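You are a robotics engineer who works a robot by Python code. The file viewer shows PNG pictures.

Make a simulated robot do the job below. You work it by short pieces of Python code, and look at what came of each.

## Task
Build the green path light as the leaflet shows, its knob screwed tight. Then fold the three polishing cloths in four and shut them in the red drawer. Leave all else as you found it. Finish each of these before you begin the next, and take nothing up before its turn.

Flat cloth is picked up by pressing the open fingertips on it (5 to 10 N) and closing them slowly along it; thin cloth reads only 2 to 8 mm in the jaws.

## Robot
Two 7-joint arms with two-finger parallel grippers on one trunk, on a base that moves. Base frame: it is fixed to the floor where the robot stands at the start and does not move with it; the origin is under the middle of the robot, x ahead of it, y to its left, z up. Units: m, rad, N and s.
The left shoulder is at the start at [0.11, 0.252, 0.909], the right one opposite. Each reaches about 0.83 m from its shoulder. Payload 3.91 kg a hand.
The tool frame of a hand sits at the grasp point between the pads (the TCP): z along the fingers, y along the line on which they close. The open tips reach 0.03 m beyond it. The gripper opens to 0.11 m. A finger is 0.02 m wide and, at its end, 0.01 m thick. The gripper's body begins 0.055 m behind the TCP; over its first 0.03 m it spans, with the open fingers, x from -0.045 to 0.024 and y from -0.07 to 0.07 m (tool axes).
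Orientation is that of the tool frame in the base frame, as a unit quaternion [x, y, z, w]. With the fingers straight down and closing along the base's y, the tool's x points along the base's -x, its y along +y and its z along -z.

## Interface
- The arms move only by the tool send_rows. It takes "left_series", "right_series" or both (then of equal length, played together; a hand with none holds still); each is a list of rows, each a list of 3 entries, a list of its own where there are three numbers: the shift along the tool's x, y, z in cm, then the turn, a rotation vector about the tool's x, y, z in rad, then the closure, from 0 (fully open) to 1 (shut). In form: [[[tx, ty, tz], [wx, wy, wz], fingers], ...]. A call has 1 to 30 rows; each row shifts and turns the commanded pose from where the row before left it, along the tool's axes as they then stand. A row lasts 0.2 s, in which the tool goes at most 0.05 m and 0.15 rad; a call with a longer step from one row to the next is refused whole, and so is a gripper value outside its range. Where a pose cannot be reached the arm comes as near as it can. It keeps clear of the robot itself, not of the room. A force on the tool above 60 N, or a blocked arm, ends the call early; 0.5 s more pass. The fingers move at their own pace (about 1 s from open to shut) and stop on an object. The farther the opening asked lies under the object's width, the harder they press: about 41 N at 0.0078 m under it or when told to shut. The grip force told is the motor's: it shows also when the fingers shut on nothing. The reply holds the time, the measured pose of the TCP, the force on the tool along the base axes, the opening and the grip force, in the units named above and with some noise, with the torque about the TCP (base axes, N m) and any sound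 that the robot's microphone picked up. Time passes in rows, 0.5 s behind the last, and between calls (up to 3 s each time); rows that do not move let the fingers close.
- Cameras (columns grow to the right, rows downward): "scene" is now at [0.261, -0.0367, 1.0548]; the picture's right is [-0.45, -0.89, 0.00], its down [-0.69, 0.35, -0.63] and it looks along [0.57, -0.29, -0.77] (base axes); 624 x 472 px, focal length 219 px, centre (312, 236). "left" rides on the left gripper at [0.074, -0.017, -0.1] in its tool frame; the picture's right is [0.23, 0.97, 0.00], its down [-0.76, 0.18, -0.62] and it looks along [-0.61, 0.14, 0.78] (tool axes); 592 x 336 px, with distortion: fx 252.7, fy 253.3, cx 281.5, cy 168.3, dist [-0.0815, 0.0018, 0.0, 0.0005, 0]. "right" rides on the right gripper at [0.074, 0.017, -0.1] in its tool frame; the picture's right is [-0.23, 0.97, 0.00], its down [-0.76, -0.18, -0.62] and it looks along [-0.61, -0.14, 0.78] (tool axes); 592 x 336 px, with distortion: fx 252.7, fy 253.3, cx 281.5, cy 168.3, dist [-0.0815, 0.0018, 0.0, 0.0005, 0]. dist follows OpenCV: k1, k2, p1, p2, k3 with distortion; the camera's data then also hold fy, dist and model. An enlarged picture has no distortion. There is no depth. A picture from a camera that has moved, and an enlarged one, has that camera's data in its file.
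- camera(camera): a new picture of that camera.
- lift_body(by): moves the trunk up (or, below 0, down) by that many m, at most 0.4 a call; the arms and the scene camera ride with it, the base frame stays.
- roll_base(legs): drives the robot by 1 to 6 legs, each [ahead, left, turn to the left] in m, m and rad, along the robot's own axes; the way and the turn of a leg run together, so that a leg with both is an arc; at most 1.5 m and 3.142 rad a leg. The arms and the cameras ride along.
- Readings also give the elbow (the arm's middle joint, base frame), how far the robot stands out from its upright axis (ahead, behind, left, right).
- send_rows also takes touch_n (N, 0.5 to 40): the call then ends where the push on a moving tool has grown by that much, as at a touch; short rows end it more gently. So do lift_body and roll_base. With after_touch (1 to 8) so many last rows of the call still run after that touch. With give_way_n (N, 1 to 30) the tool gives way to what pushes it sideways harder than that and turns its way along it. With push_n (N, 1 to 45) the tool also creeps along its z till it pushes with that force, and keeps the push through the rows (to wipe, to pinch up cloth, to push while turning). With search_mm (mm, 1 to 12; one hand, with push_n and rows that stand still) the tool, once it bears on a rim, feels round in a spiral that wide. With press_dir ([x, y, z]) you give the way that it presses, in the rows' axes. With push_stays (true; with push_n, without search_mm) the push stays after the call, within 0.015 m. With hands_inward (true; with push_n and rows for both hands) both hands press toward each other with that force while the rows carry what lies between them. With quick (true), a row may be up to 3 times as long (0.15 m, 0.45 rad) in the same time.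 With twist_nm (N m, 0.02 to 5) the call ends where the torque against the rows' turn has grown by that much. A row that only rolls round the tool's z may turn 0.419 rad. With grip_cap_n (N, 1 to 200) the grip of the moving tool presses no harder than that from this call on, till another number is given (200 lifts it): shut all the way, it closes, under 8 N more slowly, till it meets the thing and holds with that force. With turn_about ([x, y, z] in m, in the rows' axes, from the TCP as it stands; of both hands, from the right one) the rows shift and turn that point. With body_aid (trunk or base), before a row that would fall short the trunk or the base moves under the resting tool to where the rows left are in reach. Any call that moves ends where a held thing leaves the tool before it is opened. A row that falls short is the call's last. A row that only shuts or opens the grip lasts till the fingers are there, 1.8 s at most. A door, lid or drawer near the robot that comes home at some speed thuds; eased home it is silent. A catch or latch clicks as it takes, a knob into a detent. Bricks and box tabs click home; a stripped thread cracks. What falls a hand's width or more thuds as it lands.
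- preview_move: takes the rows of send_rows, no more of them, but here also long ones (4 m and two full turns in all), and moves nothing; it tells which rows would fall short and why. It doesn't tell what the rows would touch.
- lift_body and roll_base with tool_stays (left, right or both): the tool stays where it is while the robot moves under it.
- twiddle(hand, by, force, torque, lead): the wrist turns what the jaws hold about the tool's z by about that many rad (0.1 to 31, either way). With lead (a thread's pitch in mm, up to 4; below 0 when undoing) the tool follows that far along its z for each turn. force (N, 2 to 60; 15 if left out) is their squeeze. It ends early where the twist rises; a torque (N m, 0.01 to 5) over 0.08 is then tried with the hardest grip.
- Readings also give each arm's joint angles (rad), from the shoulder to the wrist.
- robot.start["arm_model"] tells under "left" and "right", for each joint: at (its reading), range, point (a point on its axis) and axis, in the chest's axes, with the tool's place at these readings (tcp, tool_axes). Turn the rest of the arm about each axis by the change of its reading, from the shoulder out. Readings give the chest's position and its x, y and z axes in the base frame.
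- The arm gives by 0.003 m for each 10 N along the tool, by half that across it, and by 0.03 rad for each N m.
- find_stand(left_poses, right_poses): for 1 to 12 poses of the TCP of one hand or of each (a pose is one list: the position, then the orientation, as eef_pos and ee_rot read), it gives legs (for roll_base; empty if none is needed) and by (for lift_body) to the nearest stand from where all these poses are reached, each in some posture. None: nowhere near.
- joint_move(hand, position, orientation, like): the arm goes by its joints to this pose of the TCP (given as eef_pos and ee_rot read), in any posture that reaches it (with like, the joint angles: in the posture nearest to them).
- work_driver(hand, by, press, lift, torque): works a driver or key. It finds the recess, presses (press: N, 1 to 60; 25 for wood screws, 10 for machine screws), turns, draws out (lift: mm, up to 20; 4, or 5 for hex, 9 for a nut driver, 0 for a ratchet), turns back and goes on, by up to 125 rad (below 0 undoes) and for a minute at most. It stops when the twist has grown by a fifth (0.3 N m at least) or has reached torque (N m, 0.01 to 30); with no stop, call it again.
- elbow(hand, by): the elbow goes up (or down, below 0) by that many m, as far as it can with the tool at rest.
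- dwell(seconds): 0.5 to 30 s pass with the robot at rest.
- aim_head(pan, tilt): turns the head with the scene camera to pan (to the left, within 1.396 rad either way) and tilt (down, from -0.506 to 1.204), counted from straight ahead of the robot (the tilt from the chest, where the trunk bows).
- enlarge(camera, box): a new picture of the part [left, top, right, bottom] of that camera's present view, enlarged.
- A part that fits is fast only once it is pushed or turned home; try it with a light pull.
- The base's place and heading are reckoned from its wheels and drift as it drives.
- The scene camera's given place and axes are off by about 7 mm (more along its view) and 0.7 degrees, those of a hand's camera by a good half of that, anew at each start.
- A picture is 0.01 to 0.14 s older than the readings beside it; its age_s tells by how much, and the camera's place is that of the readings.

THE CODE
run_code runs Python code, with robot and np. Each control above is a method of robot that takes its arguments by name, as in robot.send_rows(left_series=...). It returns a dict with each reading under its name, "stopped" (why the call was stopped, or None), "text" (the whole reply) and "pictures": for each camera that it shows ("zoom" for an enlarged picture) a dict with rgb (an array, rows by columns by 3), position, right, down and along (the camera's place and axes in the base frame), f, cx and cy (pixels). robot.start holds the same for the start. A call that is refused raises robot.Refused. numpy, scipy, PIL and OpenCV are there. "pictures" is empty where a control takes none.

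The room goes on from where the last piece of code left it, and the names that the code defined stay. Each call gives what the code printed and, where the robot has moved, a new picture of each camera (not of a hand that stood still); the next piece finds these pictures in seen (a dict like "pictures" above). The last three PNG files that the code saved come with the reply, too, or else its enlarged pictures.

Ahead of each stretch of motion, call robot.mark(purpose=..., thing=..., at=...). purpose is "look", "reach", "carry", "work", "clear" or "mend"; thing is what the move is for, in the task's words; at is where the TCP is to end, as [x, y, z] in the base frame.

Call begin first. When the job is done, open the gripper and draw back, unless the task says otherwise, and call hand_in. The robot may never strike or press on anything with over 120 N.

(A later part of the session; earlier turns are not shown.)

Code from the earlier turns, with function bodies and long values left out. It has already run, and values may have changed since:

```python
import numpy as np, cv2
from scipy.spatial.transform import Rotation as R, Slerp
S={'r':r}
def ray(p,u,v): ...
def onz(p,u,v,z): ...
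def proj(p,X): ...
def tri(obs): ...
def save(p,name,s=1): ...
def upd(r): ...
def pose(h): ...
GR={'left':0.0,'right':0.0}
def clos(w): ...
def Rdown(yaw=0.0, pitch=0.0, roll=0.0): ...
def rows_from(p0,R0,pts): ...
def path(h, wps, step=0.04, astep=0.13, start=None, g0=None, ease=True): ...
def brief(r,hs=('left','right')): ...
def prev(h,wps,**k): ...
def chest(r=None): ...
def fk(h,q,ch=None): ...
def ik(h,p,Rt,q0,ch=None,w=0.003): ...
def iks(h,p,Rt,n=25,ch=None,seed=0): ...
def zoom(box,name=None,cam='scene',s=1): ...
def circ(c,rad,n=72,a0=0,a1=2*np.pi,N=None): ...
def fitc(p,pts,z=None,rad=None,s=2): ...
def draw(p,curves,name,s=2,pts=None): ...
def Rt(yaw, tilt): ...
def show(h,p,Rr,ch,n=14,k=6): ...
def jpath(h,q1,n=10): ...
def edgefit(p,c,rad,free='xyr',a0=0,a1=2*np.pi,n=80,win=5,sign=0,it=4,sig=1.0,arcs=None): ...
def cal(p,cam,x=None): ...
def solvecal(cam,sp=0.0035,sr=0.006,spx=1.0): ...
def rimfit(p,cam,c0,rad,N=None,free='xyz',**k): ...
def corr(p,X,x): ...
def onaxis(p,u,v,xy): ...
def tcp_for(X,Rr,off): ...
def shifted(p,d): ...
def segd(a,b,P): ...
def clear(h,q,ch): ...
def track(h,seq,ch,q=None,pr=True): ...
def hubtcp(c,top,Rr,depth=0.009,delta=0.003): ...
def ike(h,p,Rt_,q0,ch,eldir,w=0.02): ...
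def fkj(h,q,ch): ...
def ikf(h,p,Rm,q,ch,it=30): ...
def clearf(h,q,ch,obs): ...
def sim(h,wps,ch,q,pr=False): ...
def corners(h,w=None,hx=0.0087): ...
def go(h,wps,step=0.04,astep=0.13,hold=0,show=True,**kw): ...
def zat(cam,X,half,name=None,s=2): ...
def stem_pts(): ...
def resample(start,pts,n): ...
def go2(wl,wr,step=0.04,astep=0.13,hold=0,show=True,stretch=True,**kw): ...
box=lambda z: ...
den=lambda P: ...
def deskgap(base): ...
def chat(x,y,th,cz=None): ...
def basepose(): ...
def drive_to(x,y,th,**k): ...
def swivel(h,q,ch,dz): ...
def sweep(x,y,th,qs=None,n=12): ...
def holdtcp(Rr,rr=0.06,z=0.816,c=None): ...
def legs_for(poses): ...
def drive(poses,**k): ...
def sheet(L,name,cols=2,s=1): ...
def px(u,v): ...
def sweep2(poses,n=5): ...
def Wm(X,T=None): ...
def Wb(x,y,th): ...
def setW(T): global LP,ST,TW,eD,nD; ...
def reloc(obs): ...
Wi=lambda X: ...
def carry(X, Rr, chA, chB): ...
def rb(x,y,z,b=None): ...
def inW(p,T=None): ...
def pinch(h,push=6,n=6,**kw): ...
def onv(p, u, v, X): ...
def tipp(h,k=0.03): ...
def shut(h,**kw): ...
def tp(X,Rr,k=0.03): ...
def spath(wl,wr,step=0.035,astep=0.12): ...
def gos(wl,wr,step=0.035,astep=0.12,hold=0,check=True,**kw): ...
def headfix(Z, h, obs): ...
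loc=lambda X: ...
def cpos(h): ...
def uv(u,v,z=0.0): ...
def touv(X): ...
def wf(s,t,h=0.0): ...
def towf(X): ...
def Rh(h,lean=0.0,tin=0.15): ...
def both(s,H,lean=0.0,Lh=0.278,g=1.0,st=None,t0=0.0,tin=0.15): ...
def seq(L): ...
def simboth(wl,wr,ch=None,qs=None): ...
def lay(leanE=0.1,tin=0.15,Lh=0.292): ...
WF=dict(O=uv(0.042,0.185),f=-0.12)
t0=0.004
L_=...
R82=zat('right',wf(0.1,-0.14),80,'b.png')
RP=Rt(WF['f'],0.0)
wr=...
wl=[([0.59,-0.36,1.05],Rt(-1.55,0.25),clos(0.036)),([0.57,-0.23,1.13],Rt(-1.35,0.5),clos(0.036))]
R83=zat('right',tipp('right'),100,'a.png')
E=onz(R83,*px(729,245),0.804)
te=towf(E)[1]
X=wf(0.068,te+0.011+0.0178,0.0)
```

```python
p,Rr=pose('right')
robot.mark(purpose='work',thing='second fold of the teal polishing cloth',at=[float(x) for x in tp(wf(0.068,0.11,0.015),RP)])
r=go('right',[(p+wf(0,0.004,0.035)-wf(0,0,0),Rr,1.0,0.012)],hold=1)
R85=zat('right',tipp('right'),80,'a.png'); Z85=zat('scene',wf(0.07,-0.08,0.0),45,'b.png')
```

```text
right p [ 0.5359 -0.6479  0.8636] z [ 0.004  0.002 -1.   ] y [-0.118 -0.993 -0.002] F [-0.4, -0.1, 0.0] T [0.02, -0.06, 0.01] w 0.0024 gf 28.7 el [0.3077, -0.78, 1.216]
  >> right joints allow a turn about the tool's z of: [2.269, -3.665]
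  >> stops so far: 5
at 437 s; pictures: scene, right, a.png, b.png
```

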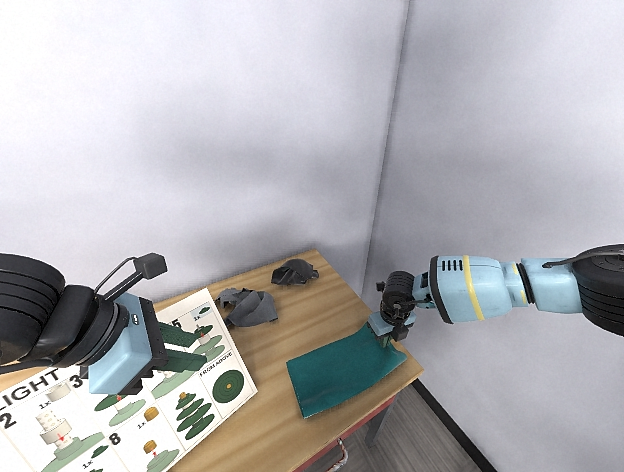

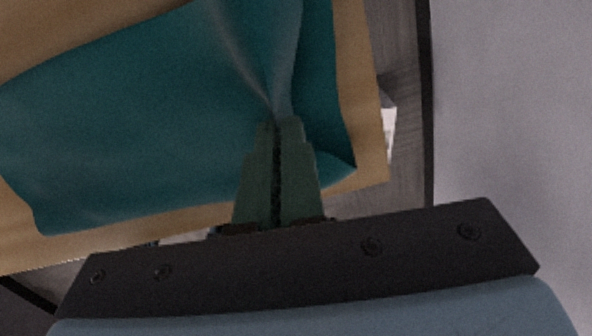

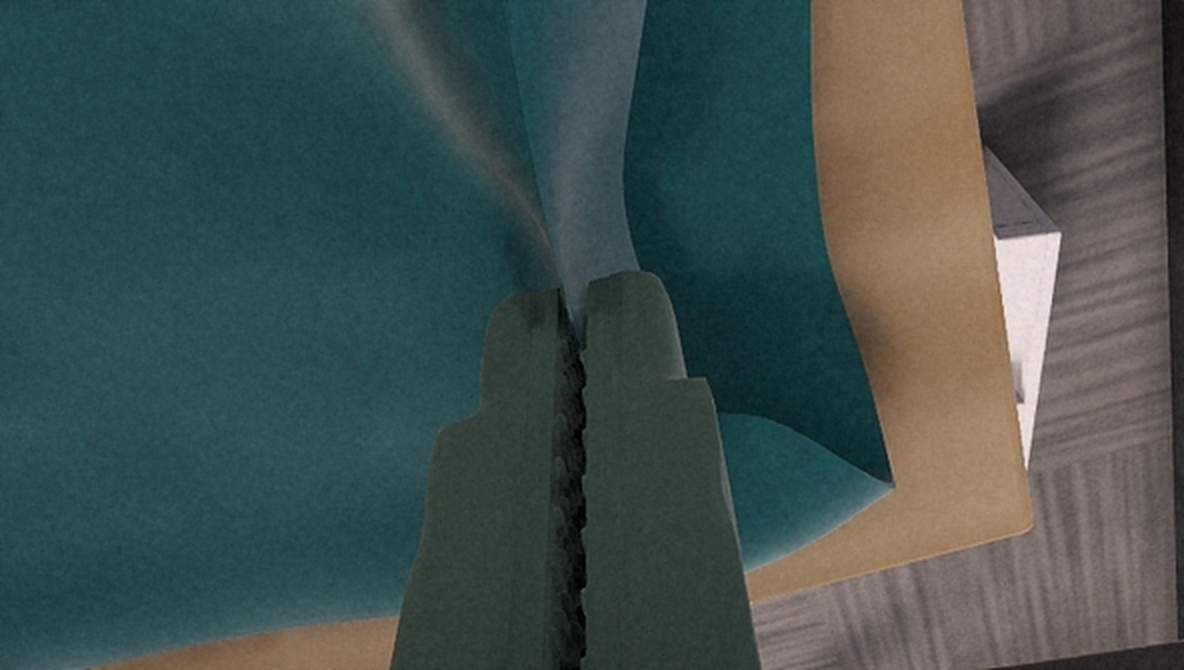

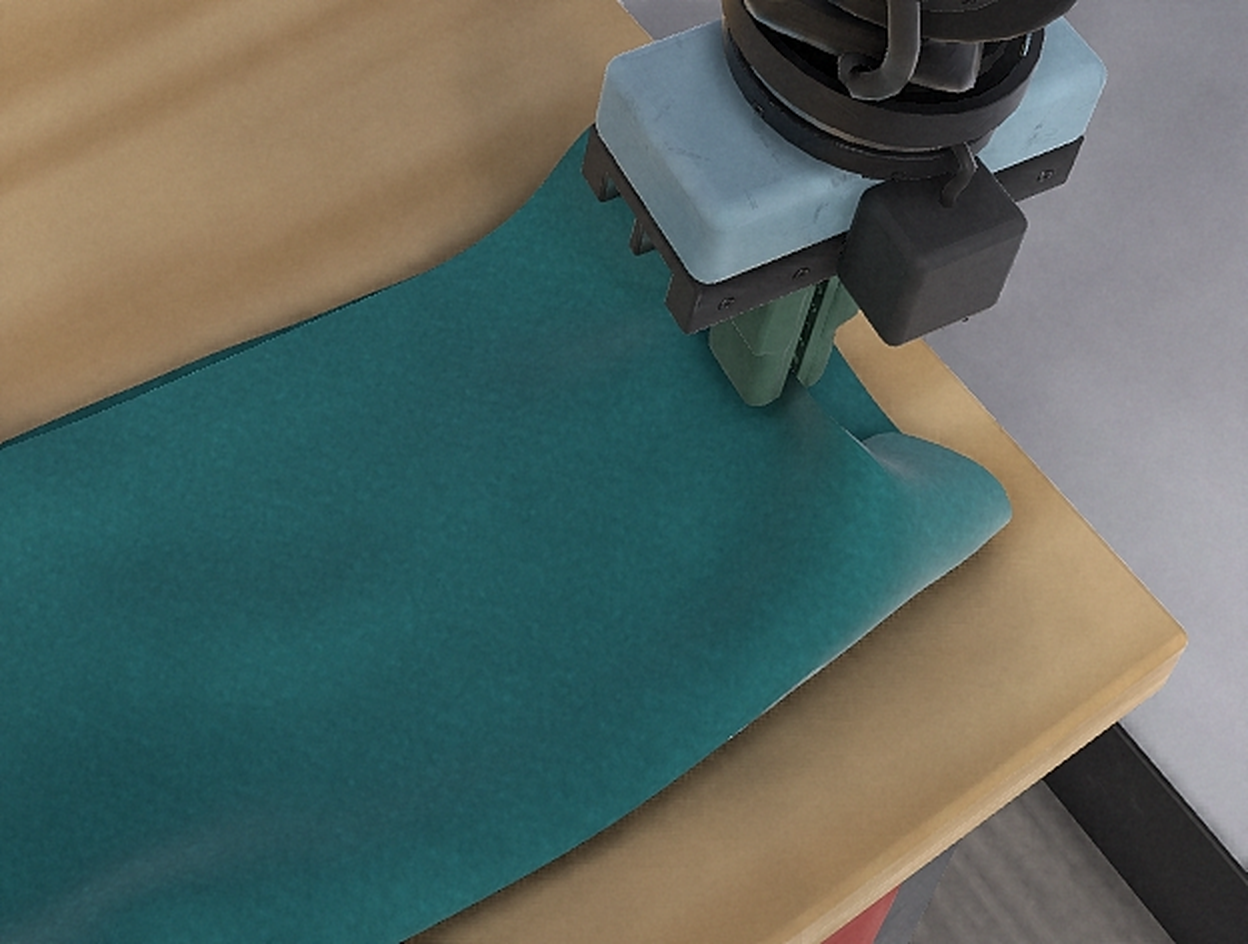

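```python
robot.mark(purpose='mend',thing='lay the upper layer of the teal cloth back',at=[float(x) for x in tp(wf(0.068,-0.135,0.015),RP)])
w=[(tp(wf(0.068,-0.116,0.009),RP),RP,1.0,0.012),(tp(wf(0.068,-0.125,0.009),RP),RP,clos(0.02)),(tp(wf(0.068,-0.135,0.01),RP),RP,clos(0.04)),(tp(wf(0.068,-0.14,0.018),RP),RP,clos(0.05))]
r=go('right',w,hold=2)
R86=zat('right',tipp('right'),80,'a.png'); Z86=zat('scene',wf(0.07,0,0.0),75,'b.png')
```

```text
right p [ 0.5321 -0.6732  0.8476] z [-0.    -0.004 -1.   ] y [-0.118 -0.993  0.004] F [-0.5, -0.2, 0.1] T [0.03, -0.09, 0.01] w 0.0498 gf 0.0 el [0.3001, -0.7838, 1.207]
  >> right joints allow a turn about the tool's z of: [2.269, -3.665]
  >> stops so far: 5
at 438 s; pictures: scene, right, a.png, b.png
```

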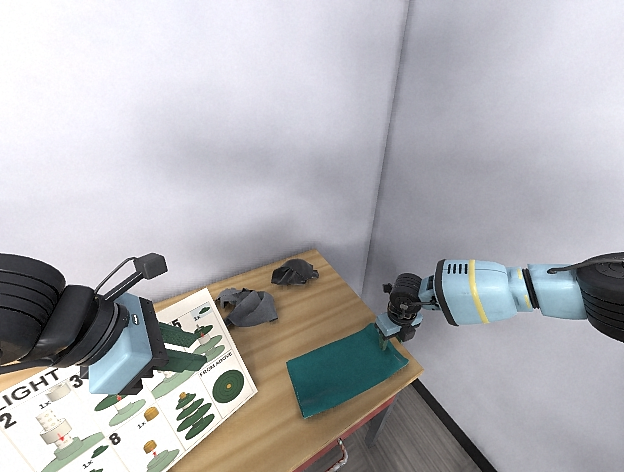

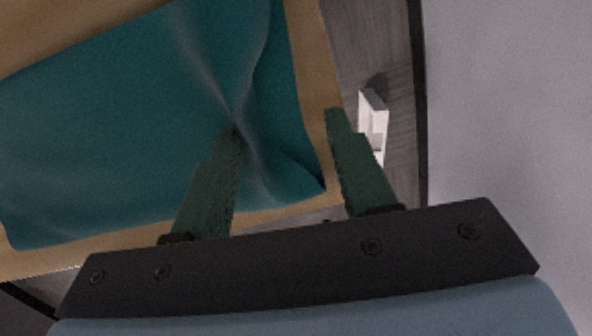

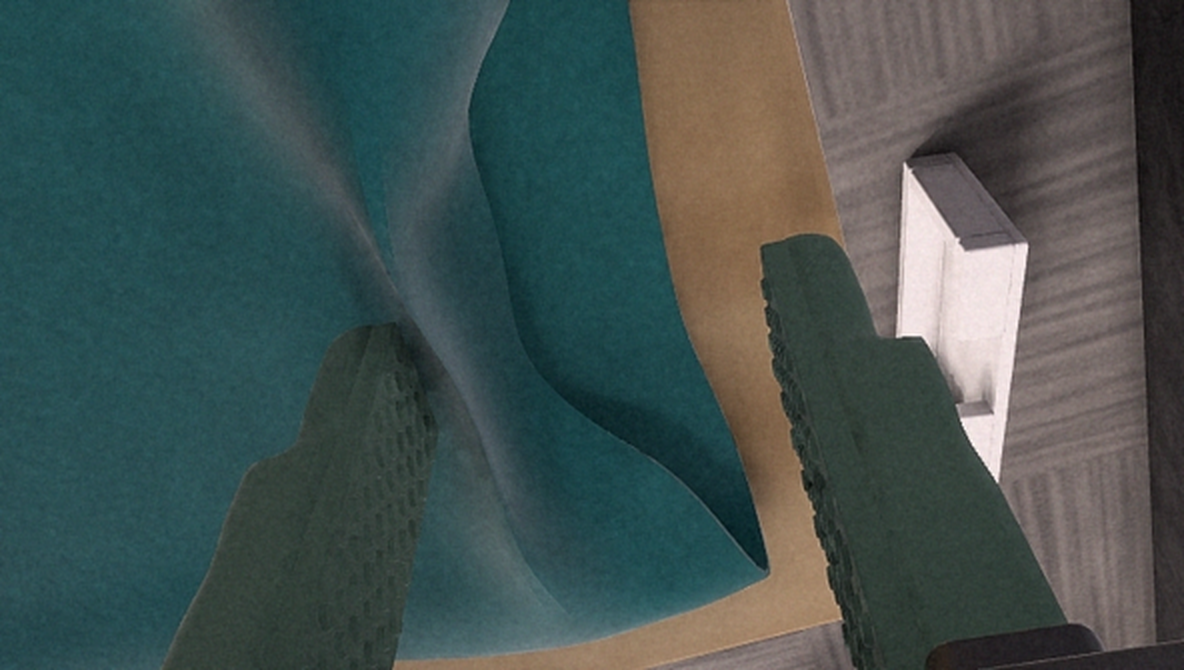

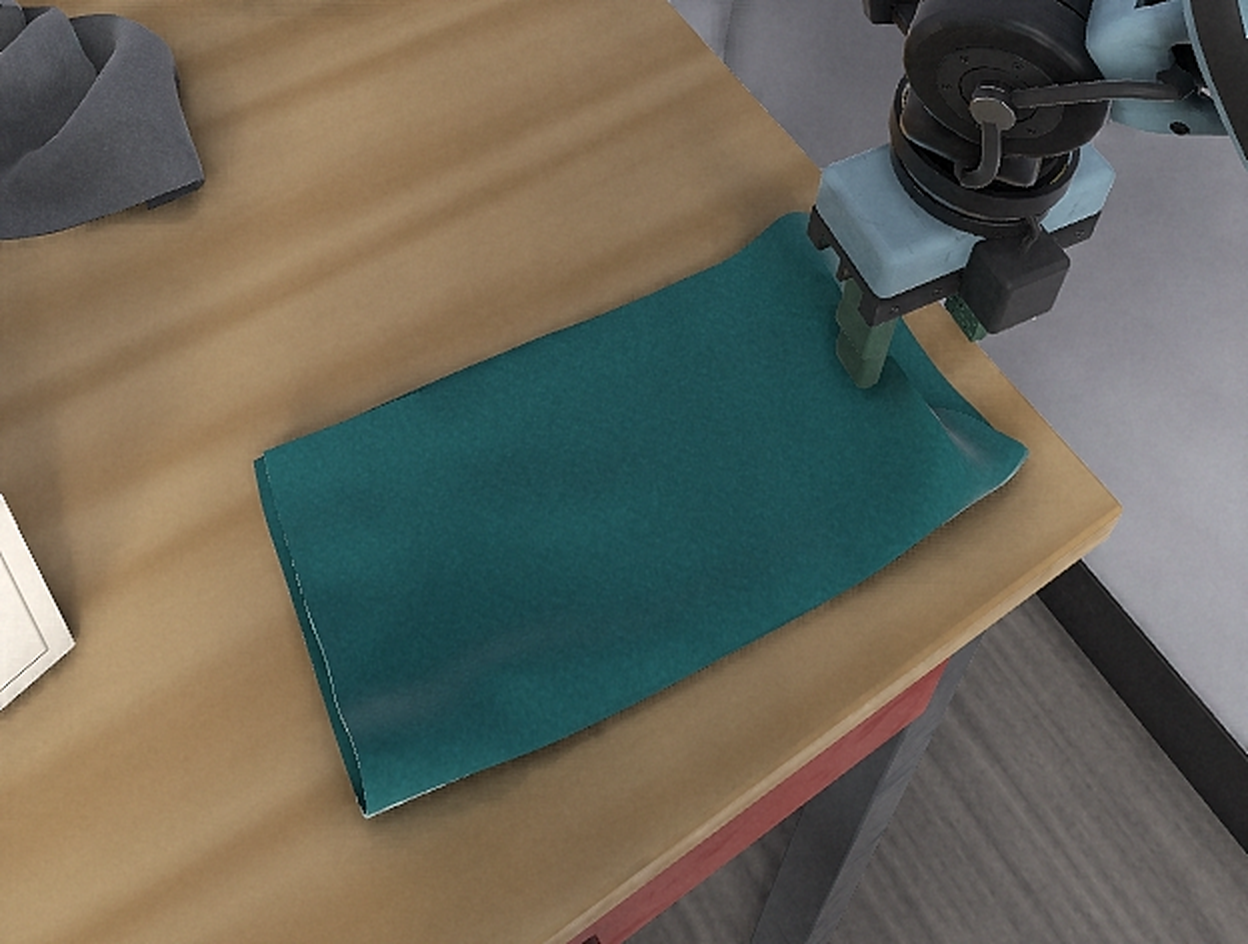

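```python
for n,a,z in [('tail',(505,280),0.804),('tail2',(528,360),0.804),('tail3',(472,110),0.804),('bot',(672,280),0.802),('bot2',(700,360),0.802),('crest',(405,300),0.812),('crest',(405,300),0.818),('edge',(825,170),0.80),('crease',(768,575),0.806)]:
    print(n,towf(onz(R86,*px(*a),z)).round(4))
print(towf(corners('right')).round(4) if False else [towf(c).round(4).tolist() for c in corners('right')])
```

```text
tail [ 0.0736 -0.1277  0.004 ]
tail2 [ 0.0592 -0.1274  0.004 ]
tail3 [ 0.0989 -0.1303  0.004 ]
bot [ 0.0669 -0.152   0.002 ]
bot2 [ 0.0518 -0.154   0.002 ]
crest [ 0.0776 -0.1145  0.012 ]
crest [ 0.0805 -0.1164  0.018 ]
edge [ 0.0781 -0.1764  0.    ]
crease [ 0.0055 -0.1591  0.006 ]
[[0.0763, -0.115, 0.0175], [0.0589, -0.1151, 0.0175], [0.0764, -0.1648, 0.0177], [0.059, -0.1649, 0.0177]]
at 438 s; pictures: none, as the robot has not moved
```

```python
w=[(tp(wf(0.068,-0.125,0.028),RP),RP,clos(0.036),0.02),(tp(wf(0.068,-0.109,0.026),RP),RP,clos(0.023),0.02),(tp(wf(0.068,-0.109,0.010),RP),RP,clos(0.023),0.01)]
r=go('right',w,show=False)
r=go('right',[(tp(wf(0.068,-0.109,-0.006),RP),RP,None,0.004)],touch_n=2.5)
R87=zat('right',tipp('right'),70,'a.png')
def slide(h,d,g1,n,push):
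    p,Rr=pose(h); g0=GR[h]; dl=Rr.inv().apply(d)*100/n
    rows=[[[0,0,0],[0,0,0],float(g0)]]+[[[float(x) for x in dl],[0,0,0],float(g0+(g1-g0)*(i+1)/n)] for i in range(n)]
    r=upd(robot.send_rows(**{h+'_series':rows},push_n=push,press_dir=[float(x) for x in Rr.inv().apply([0,0,-1])])); GR[h]=g1; brief(r,(h,)); return r
r=slide('right',wf(0,-0.0125)-wf(0,0),clos(0.048),5,4)
R88=zat('right',tipp('right'),80,'b.png'); Z88=zat('scene',wf(0.07,0,0.0),75,'c.png')
```

```text
STOPPED: stopped in row 4 (right hand): the force on the tool changed by as much as was asked; the commanded pose now lies on the row's line, as far along as the tool got
right p [ 0.5368 -0.6429  0.8312] z [-0.002 -0.006 -1.   ] y [-0.12  -0.993  0.006] F [-0.5, -0.4, 1.4] T [0.02, -0.05, 0.01] w 0.0228 gf 0.0 el [0.3179, -0.7689, 1.198]
  >> right joints allow a turn about the tool's z of: [2.269, -3.665]
  >> stops so far: 5
  >> stopped in row 4 (right hand): the force on the tool changed by as much as was asked; the commanded pose now lies on the row's line, as far along as the tool got
right p [ 0.5355 -0.6534  0.8311] z [-0.002  0.    -1.   ] y [-0.116 -0.993  0.   ] F [-0.4, 1.4, 4.5] T [-0.02, -0.03, 0.01] w 0.0477 gf 0.1 el [0.3128, -0.773, 1.1968]
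  >> right joints allow a turn about the tool's z of: [2.269, -3.665]
  >> stops so far: 5
at 443 s; pictures: scene, right, a.png, b.png, c.png
```

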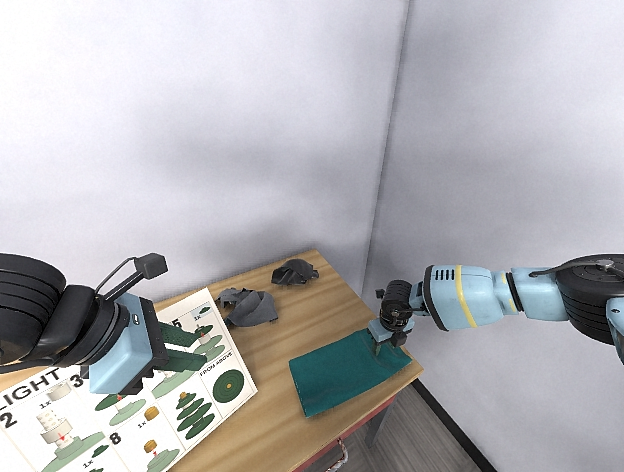

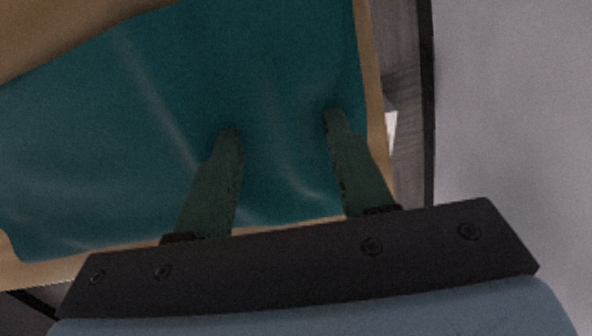

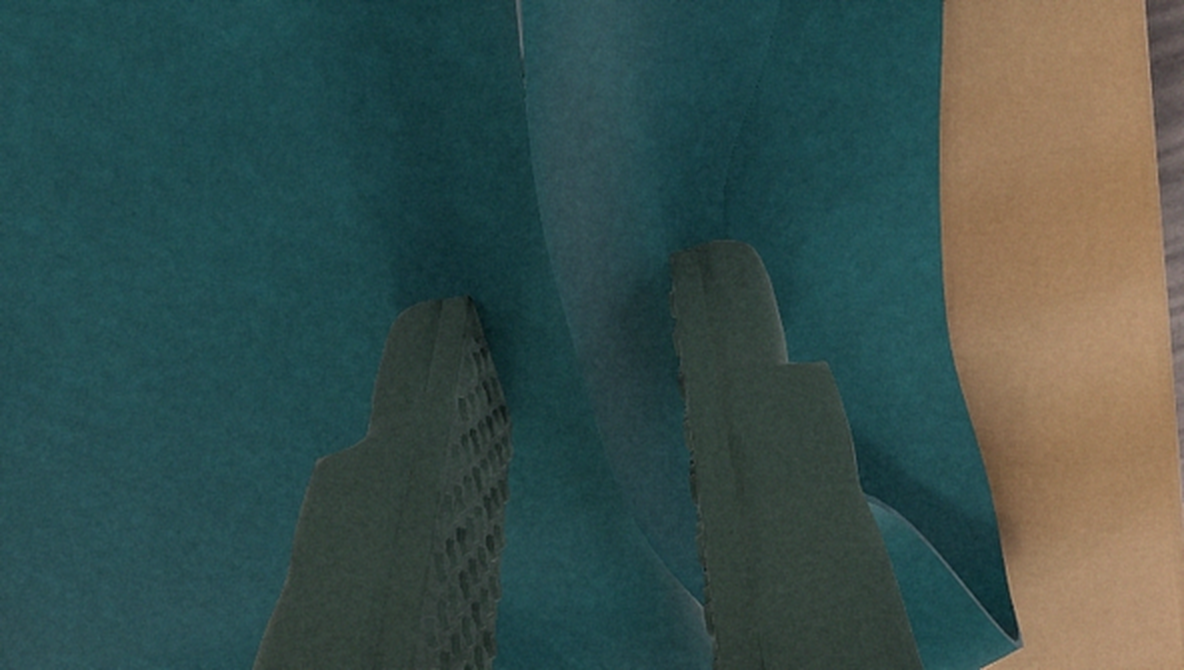

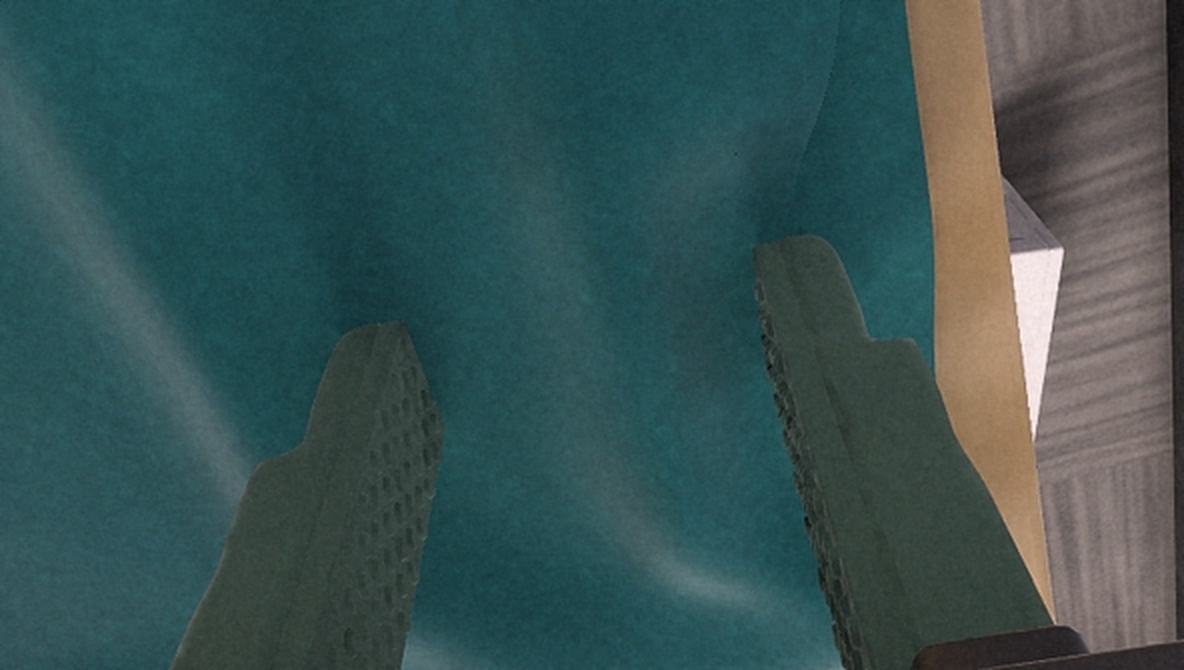

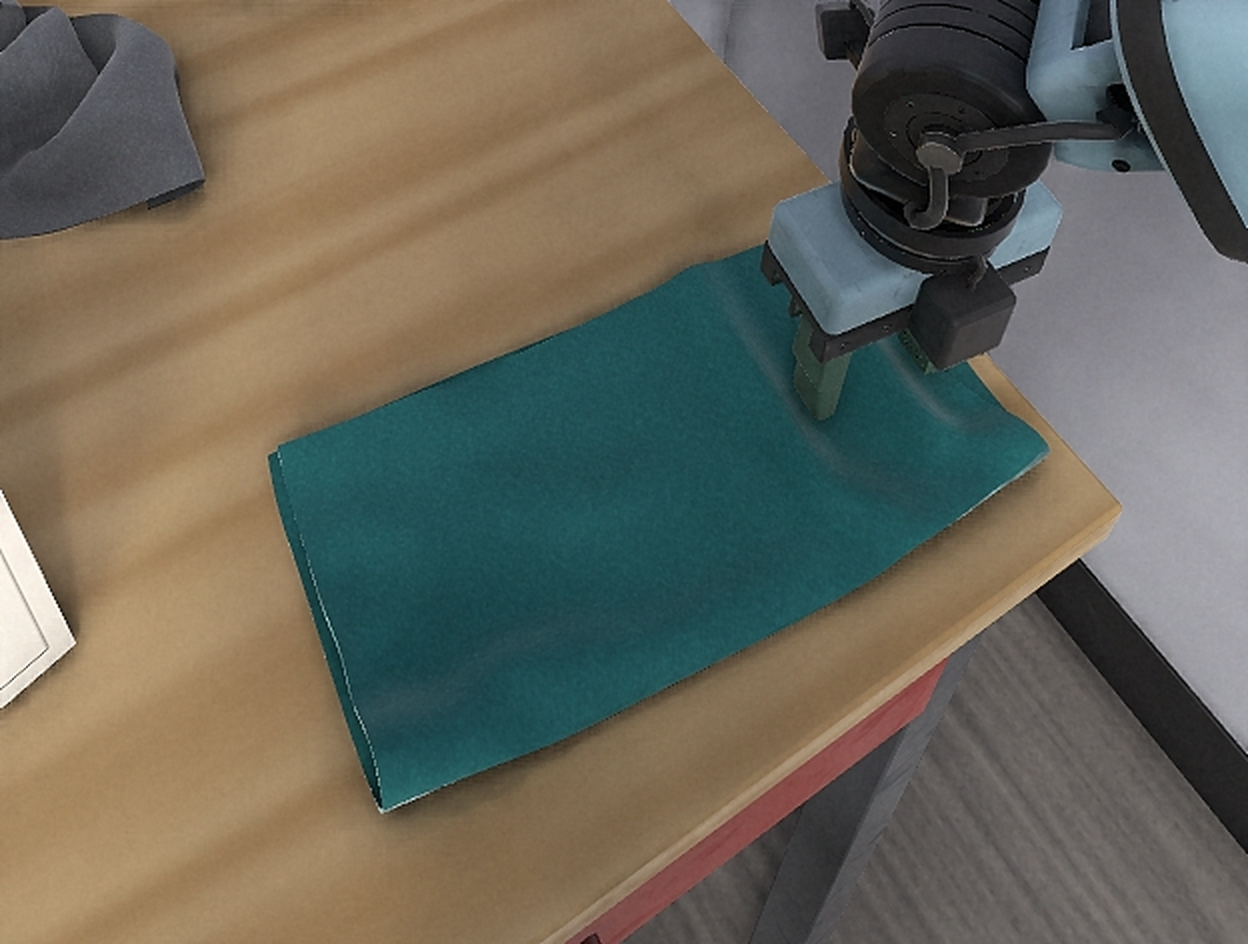

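```python
def rock(h,piv,ang,axis):
    p,Rr=pose(h); Q=R.from_rotvec(np.array(axis)*ang); return piv+Q.apply(p-piv),Q*Rr
def pslide(h,wps,push,step=0.005):
    p,Rr=pose(h); rows=rows_from(p,Rr,path(h,wps,step=step,astep=0.04))
    r=upd(robot.send_rows(**{h+'_series':rows},push_n=push,press_dir=[float(x) for x in Rr.inv().apply([0,0,-1])])); GR[h]=rows[-1][2]; brief(r,(h,)); return r
fs=wf(1,0)-wf(0,0); ft=wf(0,1)-wf(0,0)
piv=corners('right')[2:].mean(0); print(towf(piv))
p1,R1=rock('right',piv,0.1,fs)
robot.mark(purpose='work',thing='slide the teal cloth to the desk edge',at=[float(x) for x in p1-0.025*ft])
r=pslide('right',[(p1,R1,None),(p1-0.025*ft,R1,None)],2.5)
R89=zat('right',tipp('right'),90,'a.png'); Z89=zat('scene',wf(0.07,-0.02,0.0),75,'b.png')
```

```text
[ 0.0687 -0.1436  0.0011]
right p [ 0.5327 -0.6817  0.834 ] z [ 0.014  0.093 -0.996] y [-0.119 -0.988 -0.094] F [-0.3, 0.8, 3.8] T [-0.03, -0.08, 0.01] w 0.0477 gf 0.0 el [0.2891, -0.7881, 1.1941]
  >> right joints allow a turn about the tool's z of: [2.443, -3.491]
  >> stops so far: 5
at 445 s; pictures: scene, right, a.png, b.png
```

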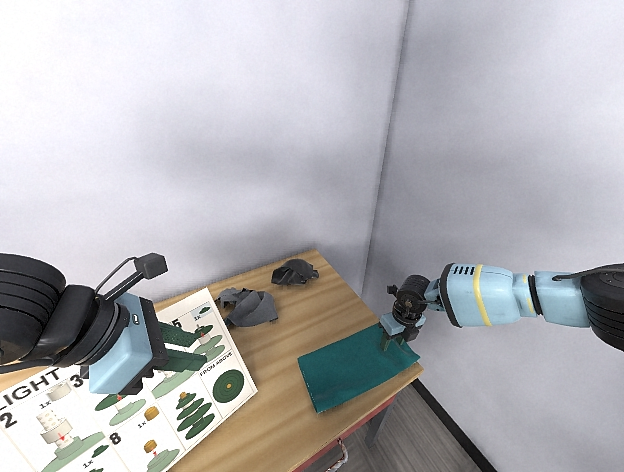

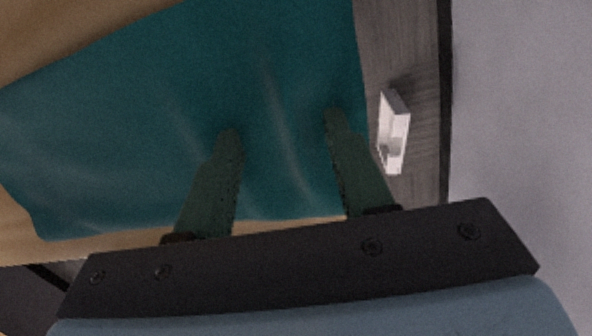

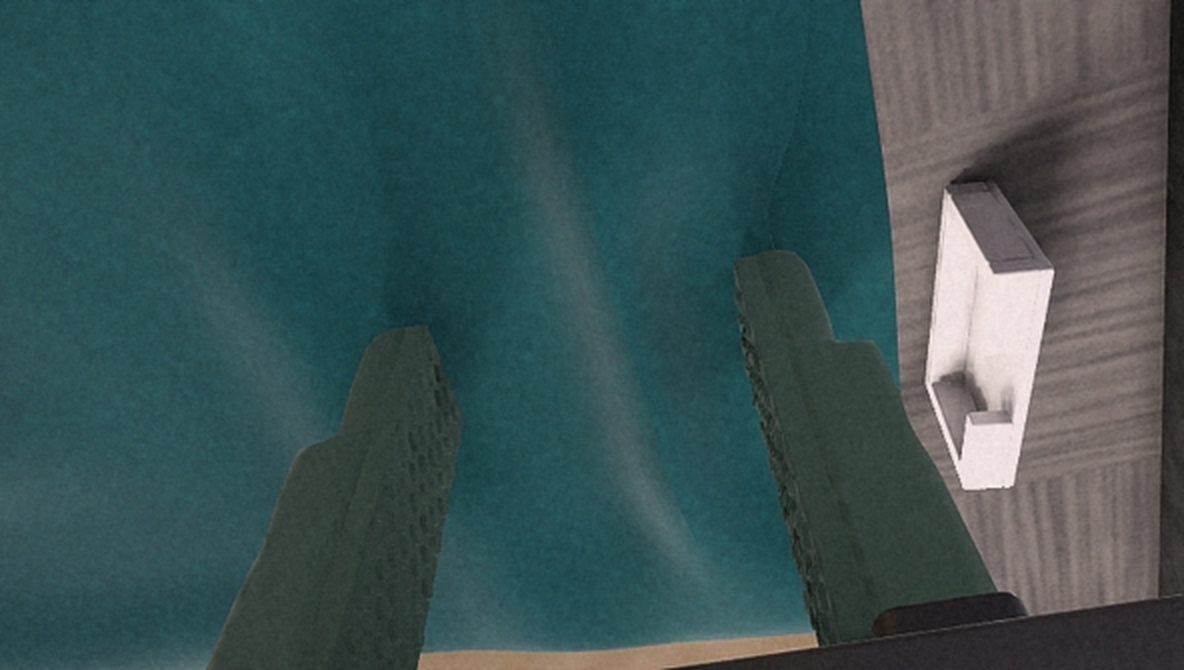

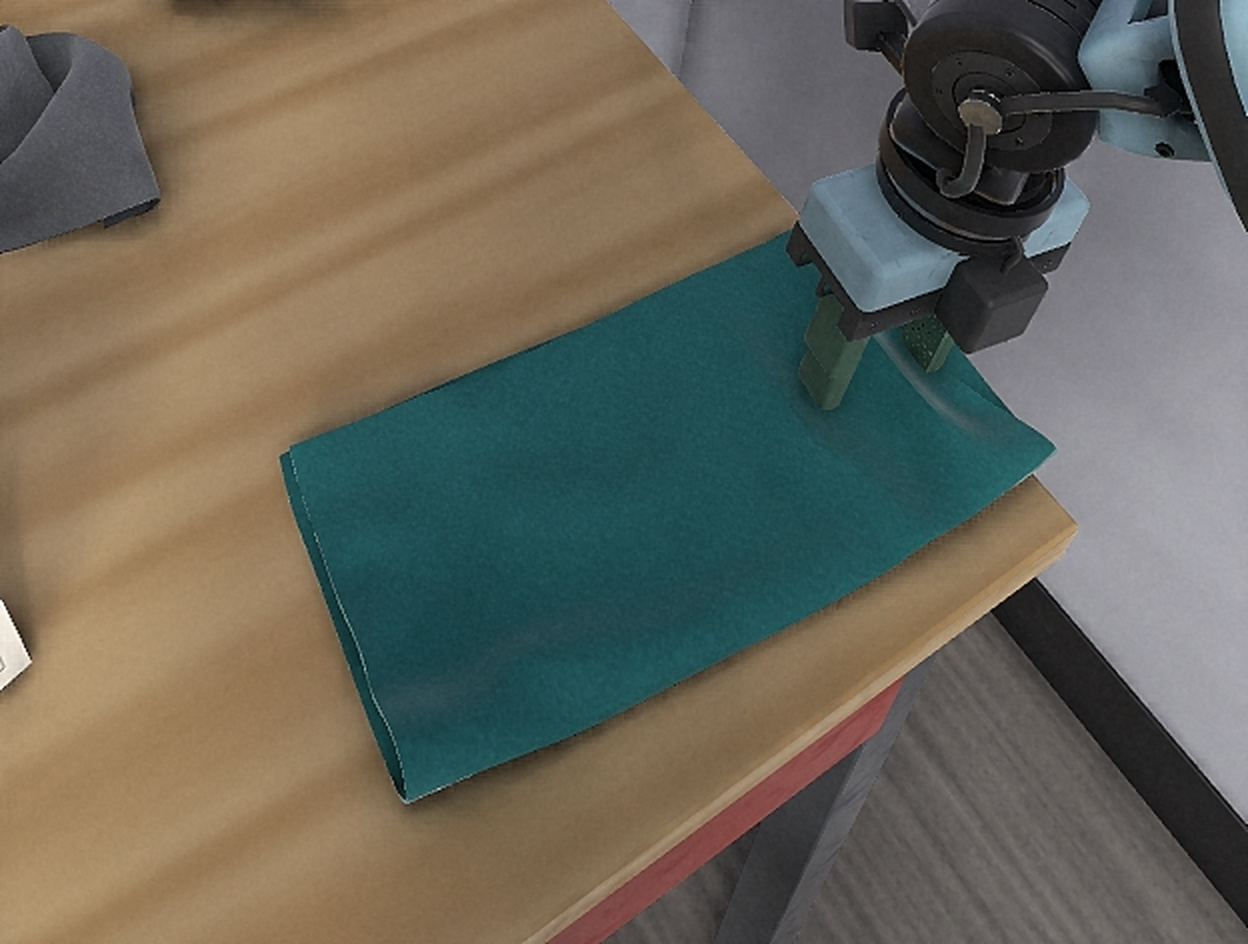

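```python
p,Rr=pose('right'); piv=corners('right')[2:].mean(0)
Q=R.from_rotvec(fs*-0.094); p1=piv+Q.apply(p-piv); R1=Q*Rr
piv2=p1+R1.apply([0,-0.026,0.03]); Q=R.from_rotvec(fs*-0.14); p2=piv2+Q.apply(p1-piv2); R2=Q*R1
r=pslide('right',[(p1,R1,None),(p2,R2,None),(p2-0.021*ft,R2,None)],2.5)
R90=zat('right',tipp('right'),100,'a.png'); Z90=zat('scene',wf(0.07,-0.04,0.0),75,'b.png')
```

```text
right p [ 0.5304 -0.6965  0.8349] z [-0.019 -0.129 -0.991] y [-0.115 -0.985  0.13 ] F [-0.3, 0.3, 1.8] T [0.11, -0.1, 0.02] w 0.048 gf 0.6 el [0.307, -0.778, 1.2039]
  >> right joints allow a turn about the tool's z of: [2.269, -3.665]
  >> stops so far: 5
at 448 s; pictures: scene, right, a.png, b.png
```

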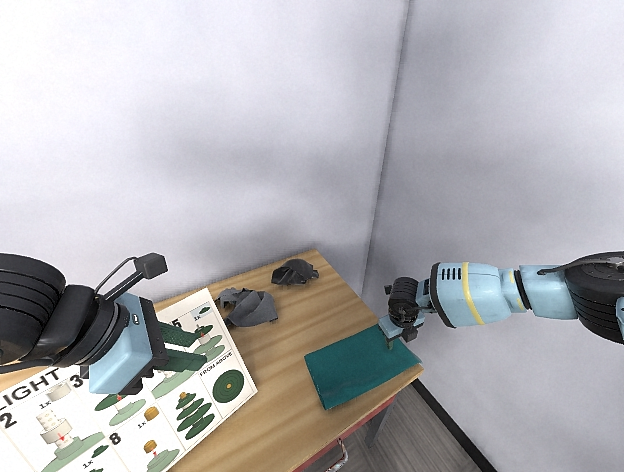

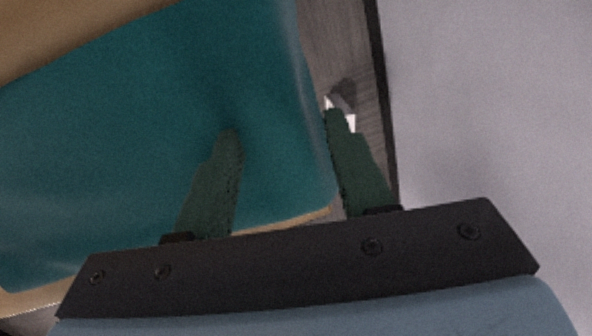

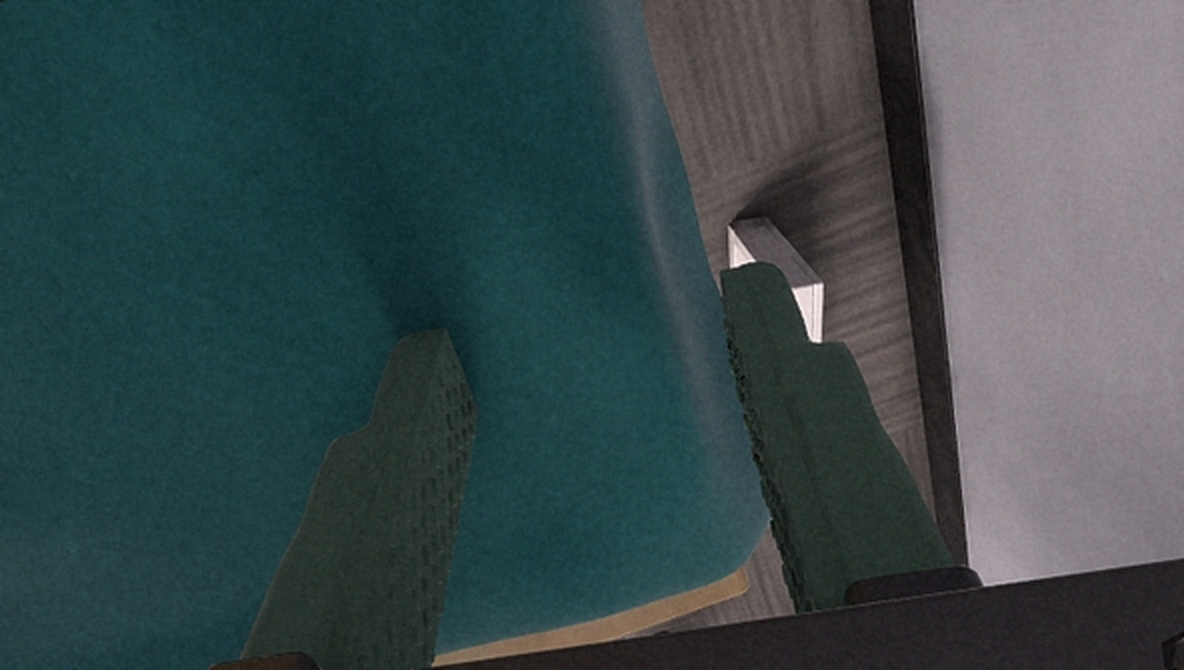

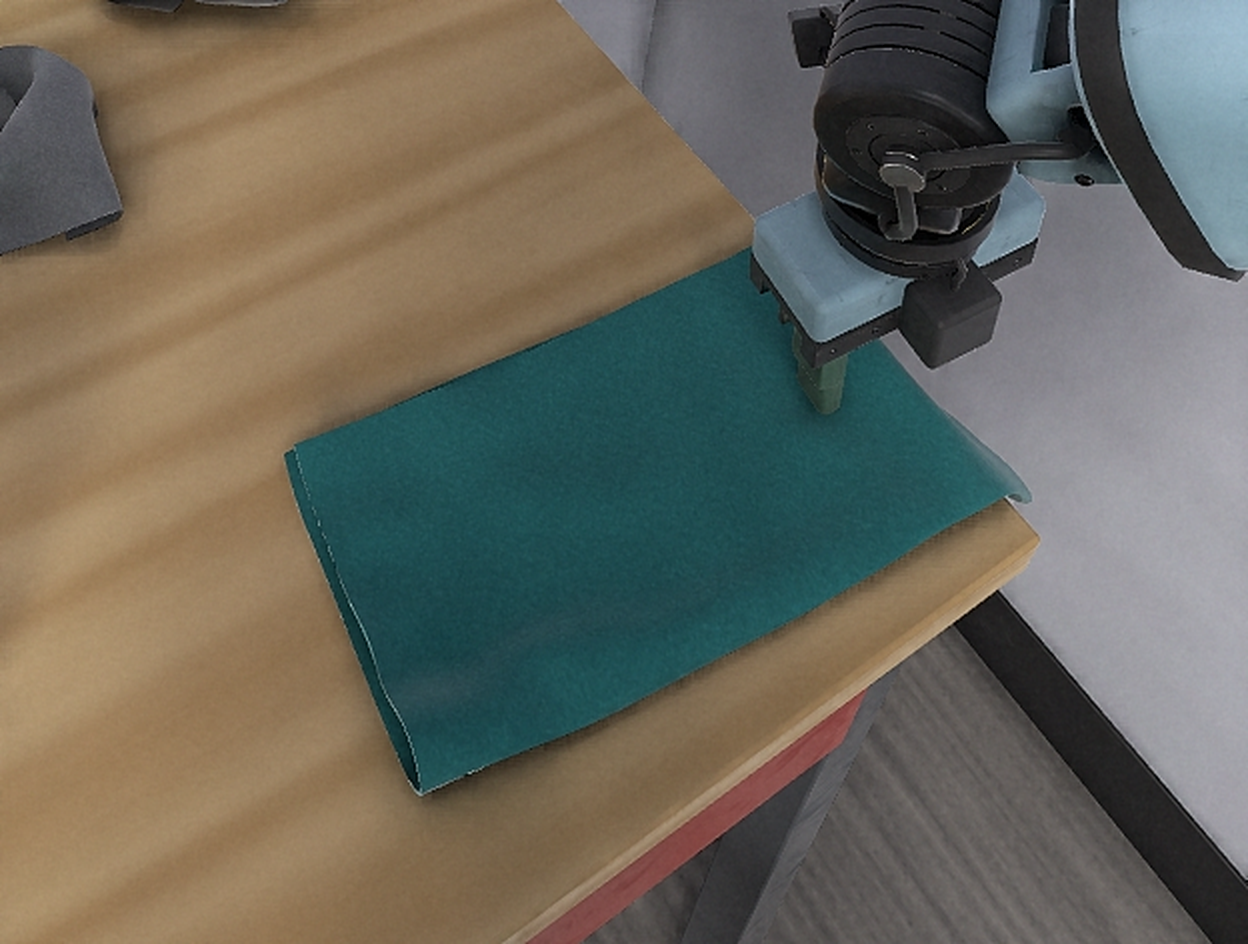

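```python
def Rs(phi,psi): # fingers swung from straight down toward +t by phi, leaning forward by psi within the pads' plane
    return R.from_euler('z',WF['f'])*R.from_euler('x',phi)*Rt(0,psi)
def lowtip(t,z,phi,psi,w,s=0.075):  # pose with the lower (outer) pad's tip centre at (s,t,z)
    Rr=Rs(phi,psi); return (wf(s,t,z)-Rr.apply([0,w/2,0.03]),Rr,clos(w))
print(Rs(1.05,0.45).apply([[0,0,1],[0,1,0],[1,0,0]]).round(2))
for n,a in dict(FLc=(286,453),NLc=(420,794),NR=(1030,500)).items(): print(n,towf(onz(Z90,*px(*a),0.803)).round(3))
te=-0.176
for phi,psi in [(1.05,0.45),(1.2,0.55),(1.05,0.3),(1.3,0.6)]:
    w=[lowtip(te-0.045,0.02,0.3,psi/2,0.06),lowtip(te-0.05,-0.01,0.8,psi,0.06),lowtip(te-0.04,-0.035,phi,psi,0.06),lowtip(te-0.007,-0.035,phi,psi,0.06),lowtip(te-0.018,0.002,phi,psi,0.01),lowtip(-0.12,0.10,0.6,psi,0.0),lowtip(-0.04,0.12,0.2,psi,0.0),lowtip(0.07,0.02,-0.35,psi,0.0)]
    q=np.array(S['r']['right_joint angles']); print(phi,psi)
    for wp in w:
        q,o=sim('right',[wp],chest(),q); print('  ',np.round(o,3),q.round(2),fkj('right',q,chest())[2][3].round(2))
```

```text
[[ 0.53  0.72 -0.45]
 [-0.06 -0.49 -0.87]
 [ 0.85 -0.48  0.22]]
FLc [0.13  0.101 0.003]
NLc [-0.007  0.093  0.003]
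NR [-0.002 -0.196  0.003]
1.05 0.45
   [0.    0.481 0.967 0.341] [ 1.53  0.96 -1.94  1.54 -1.41  0.72  0.22] [ 0.22 -0.82  1.2 ]
   [0.    0.705 0.967 0.42 ] [ 1.07  1.   -1.51  1.22 -0.59  0.78 -0.61] [ 0.17 -0.81  1.13]
   [0.    0.816 0.967 0.47 ] [ 0.95  0.83 -1.4   0.85 -0.37  1.1  -0.78] [ 0.2  -0.78  1.08]
   [0.    0.975 0.967 0.445] [ 0.94  0.86 -1.41  1.01 -0.38  0.97 -0.75] [ 0.19 -0.78  1.08]
   [0.    0.943 0.967 0.47 ] [ 0.96  0.89 -1.41  0.98 -0.38  1.03 -0.74] [ 0.19 -0.79  1.09]
   [0.    0.622 0.967 0.39 ] [ 1.57  1.1  -1.94  1.82 -1.24  0.45  0.23] [ 0.17 -0.83  1.21]
   [0.    0.38  0.943 0.285] [ 1.83  0.82 -2.14  2.11 -2.22  0.76  1.37] [ 0.27 -0.8   1.26]
   [0.    0.383 0.722 0.106] [ 1.57  0.11 -2.18  1.8  -2.38  1.39  1.67] [ 0.42 -0.64  1.18]
1.2 0.55
   [0.    0.479 0.967 0.341] [ 1.52  0.99 -1.95  1.58 -1.45  0.66  0.25] [ 0.21 -0.82  1.2 ]
   [0.    0.695 0.967 0.419] [ 0.99  1.04 -1.45  1.29 -0.54  0.66 -0.67] [ 0.16 -0.81  1.12]
   [0.    0.699 0.967 0.469] [ 0.87  0.78 -1.3   0.73 -0.25  1.2  -0.83] [ 0.2  -0.77  1.06]
   [0.    0.882 0.967 0.455] [ 0.83  0.82 -1.3   0.92 -0.24  1.06 -0.82] [ 0.19 -0.77  1.06]
   [0.    0.859 0.967 0.477] [ 0.86  0.85 -1.3   0.89 -0.25  1.11 -0.8 ] [ 0.19 -0.78  1.07]
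   [0.    0.48  0.967 0.388] [ 1.65  1.12 -2.09  1.88 -1.34  0.27  0.33] [ 0.17 -0.83  1.22]
   [0.    0.327 0.94  0.286] [ 1.71  0.88 -2.04  2.16 -2.43  0.81  1.45] [ 0.25 -0.81  1.23]
   [0.    0.262 0.726 0.112] [ 1.47  0.18 -2.12  1.84 -2.58  1.48  1.64] [ 0.4  -0.65  1.15]
1.05 0.3
   [0.    0.483 0.967 0.341] [ 1.53  0.93 -1.93  1.48 -1.35  0.82  0.17] [ 0.23 -0.81  1.19]
   [0.    0.715 0.967 0.422] [ 1.16  0.93 -1.58  1.09 -0.65  0.96 -0.55] [ 0.2  -0.8   1.13]
   [0.    0.583 0.967 0.475] [ 1.04  0.71 -1.47  0.62 -0.43  1.31 -0.76] [ 0.24 -0.76  1.08]
   [0.    0.799 0.967 0.45 ] [ 1.02  0.77 -1.48  0.83 -0.44  1.17 -0.71] [ 0.23 -0.77  1.08]
   [0.    0.755 0.967 0.476] [ 1.05  0.79 -1.48  0.79 -0.44  1.23 -0.7 ] [ 0.23 -0.78  1.09]
   [0.    0.708 0.967 0.392] [ 1.55  1.05 -1.86  1.72 -1.13  0.67  0.15] [ 0.19 -0.83  1.21]
   [0.    0.455 0.947 0.283] [ 1.85  0.77 -2.11  2.01 -1.9   0.8   1.13] [ 0.28 -0.8   1.26]
   [0.    0.368 0.719 0.098] [ 1.63  0.06 -2.2   1.71 -2.14  1.31  1.58] [ 0.43 -0.62  1.2 ]
1.3 0.6
   [0.    0.478 0.967 0.341] [ 1.52  1.   -1.96  1.6  -1.47  0.63  0.27] [ 0.21 -0.82  1.2 ]
   [0.    0.689 0.967 0.419] [ 0.94  1.05 -1.4   1.33 -0.51  0.61 -0.71] [ 0.15 -0.81  1.12]
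   [0.    0.581 0.967 0.467] [ 0.83  0.73 -1.24  0.62 -0.19  1.29 -0.84] [ 0.21 -0.75  1.05]
   [0.    0.798 0.967 0.462] [ 0.79  0.78 -1.24  0.83 -0.18  1.14 -0.84] [ 0.19 -0.76  1.05]
   [0.    0.785 0.967 0.481] [ 0.81  0.81 -1.24  0.82 -0.18  1.17 -0.81] [ 0.19 -0.77  1.06]
   [0.    0.314 0.967 0.386] [ 1.76  1.09 -2.25  1.9  -1.39  0.14  0.42] [ 0.18 -0.83  1.24]
   [0.    0.281 0.939 0.286] [ 1.74  0.87 -2.11  2.18 -2.55  0.8   1.56] [ 0.25 -0.81  1.24]
   [0.    0.19  0.728 0.114] [ 1.48  0.17 -2.16  1.86 -2.63  1.48  1.69] [ 0.4  -0.65  1.15]
at 448 s; pictures: none, as the robot has not moved
```

```python
phi,psi=1.25,0.5; p,Rr=pose('right')
w=[(p+[0,-0.004,0.015],Rr,clos(0.052),0.015),lowtip(te-0.045,0.012,0.35,0.2,0.06),lowtip(te-0.048,-0.015,0.85,0.42,0.06),lowtip(te-0.036,-0.036,phi,psi,0.06)]
x=prev('right',w)
if 'every row' in x['text']:
    robot.mark(purpose='reach',thing='overhanging end of the teal polishing cloth',at=[float(x) for x in w[-1][0]])
    r=go('right',w,step=0.025,astep=0.14)
    R91=zat('right',wf(0.07,te-0.015,-0.01),110,'a.png'); Z91=zat('scene',wf(0.07,te,0.0),40,'b.png')
```

```text
every row is in reach
right p [ 0.5141 -0.7596  0.8014] z [ 0.582  0.764 -0.277] y [-0.036 -0.316 -0.948] F [-0.1, -0.2, 0.1] T [-0.01, -0.01, 0.0] w 0.06 gf 0.0 el [0.2221, -0.752, 1.0509]
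  >> right joints allow a turn about the tool's z of: [4.014, -2.269]
  >> stops so far: 5
at 451 s; pictures: scene, right, a.png, b.png
```

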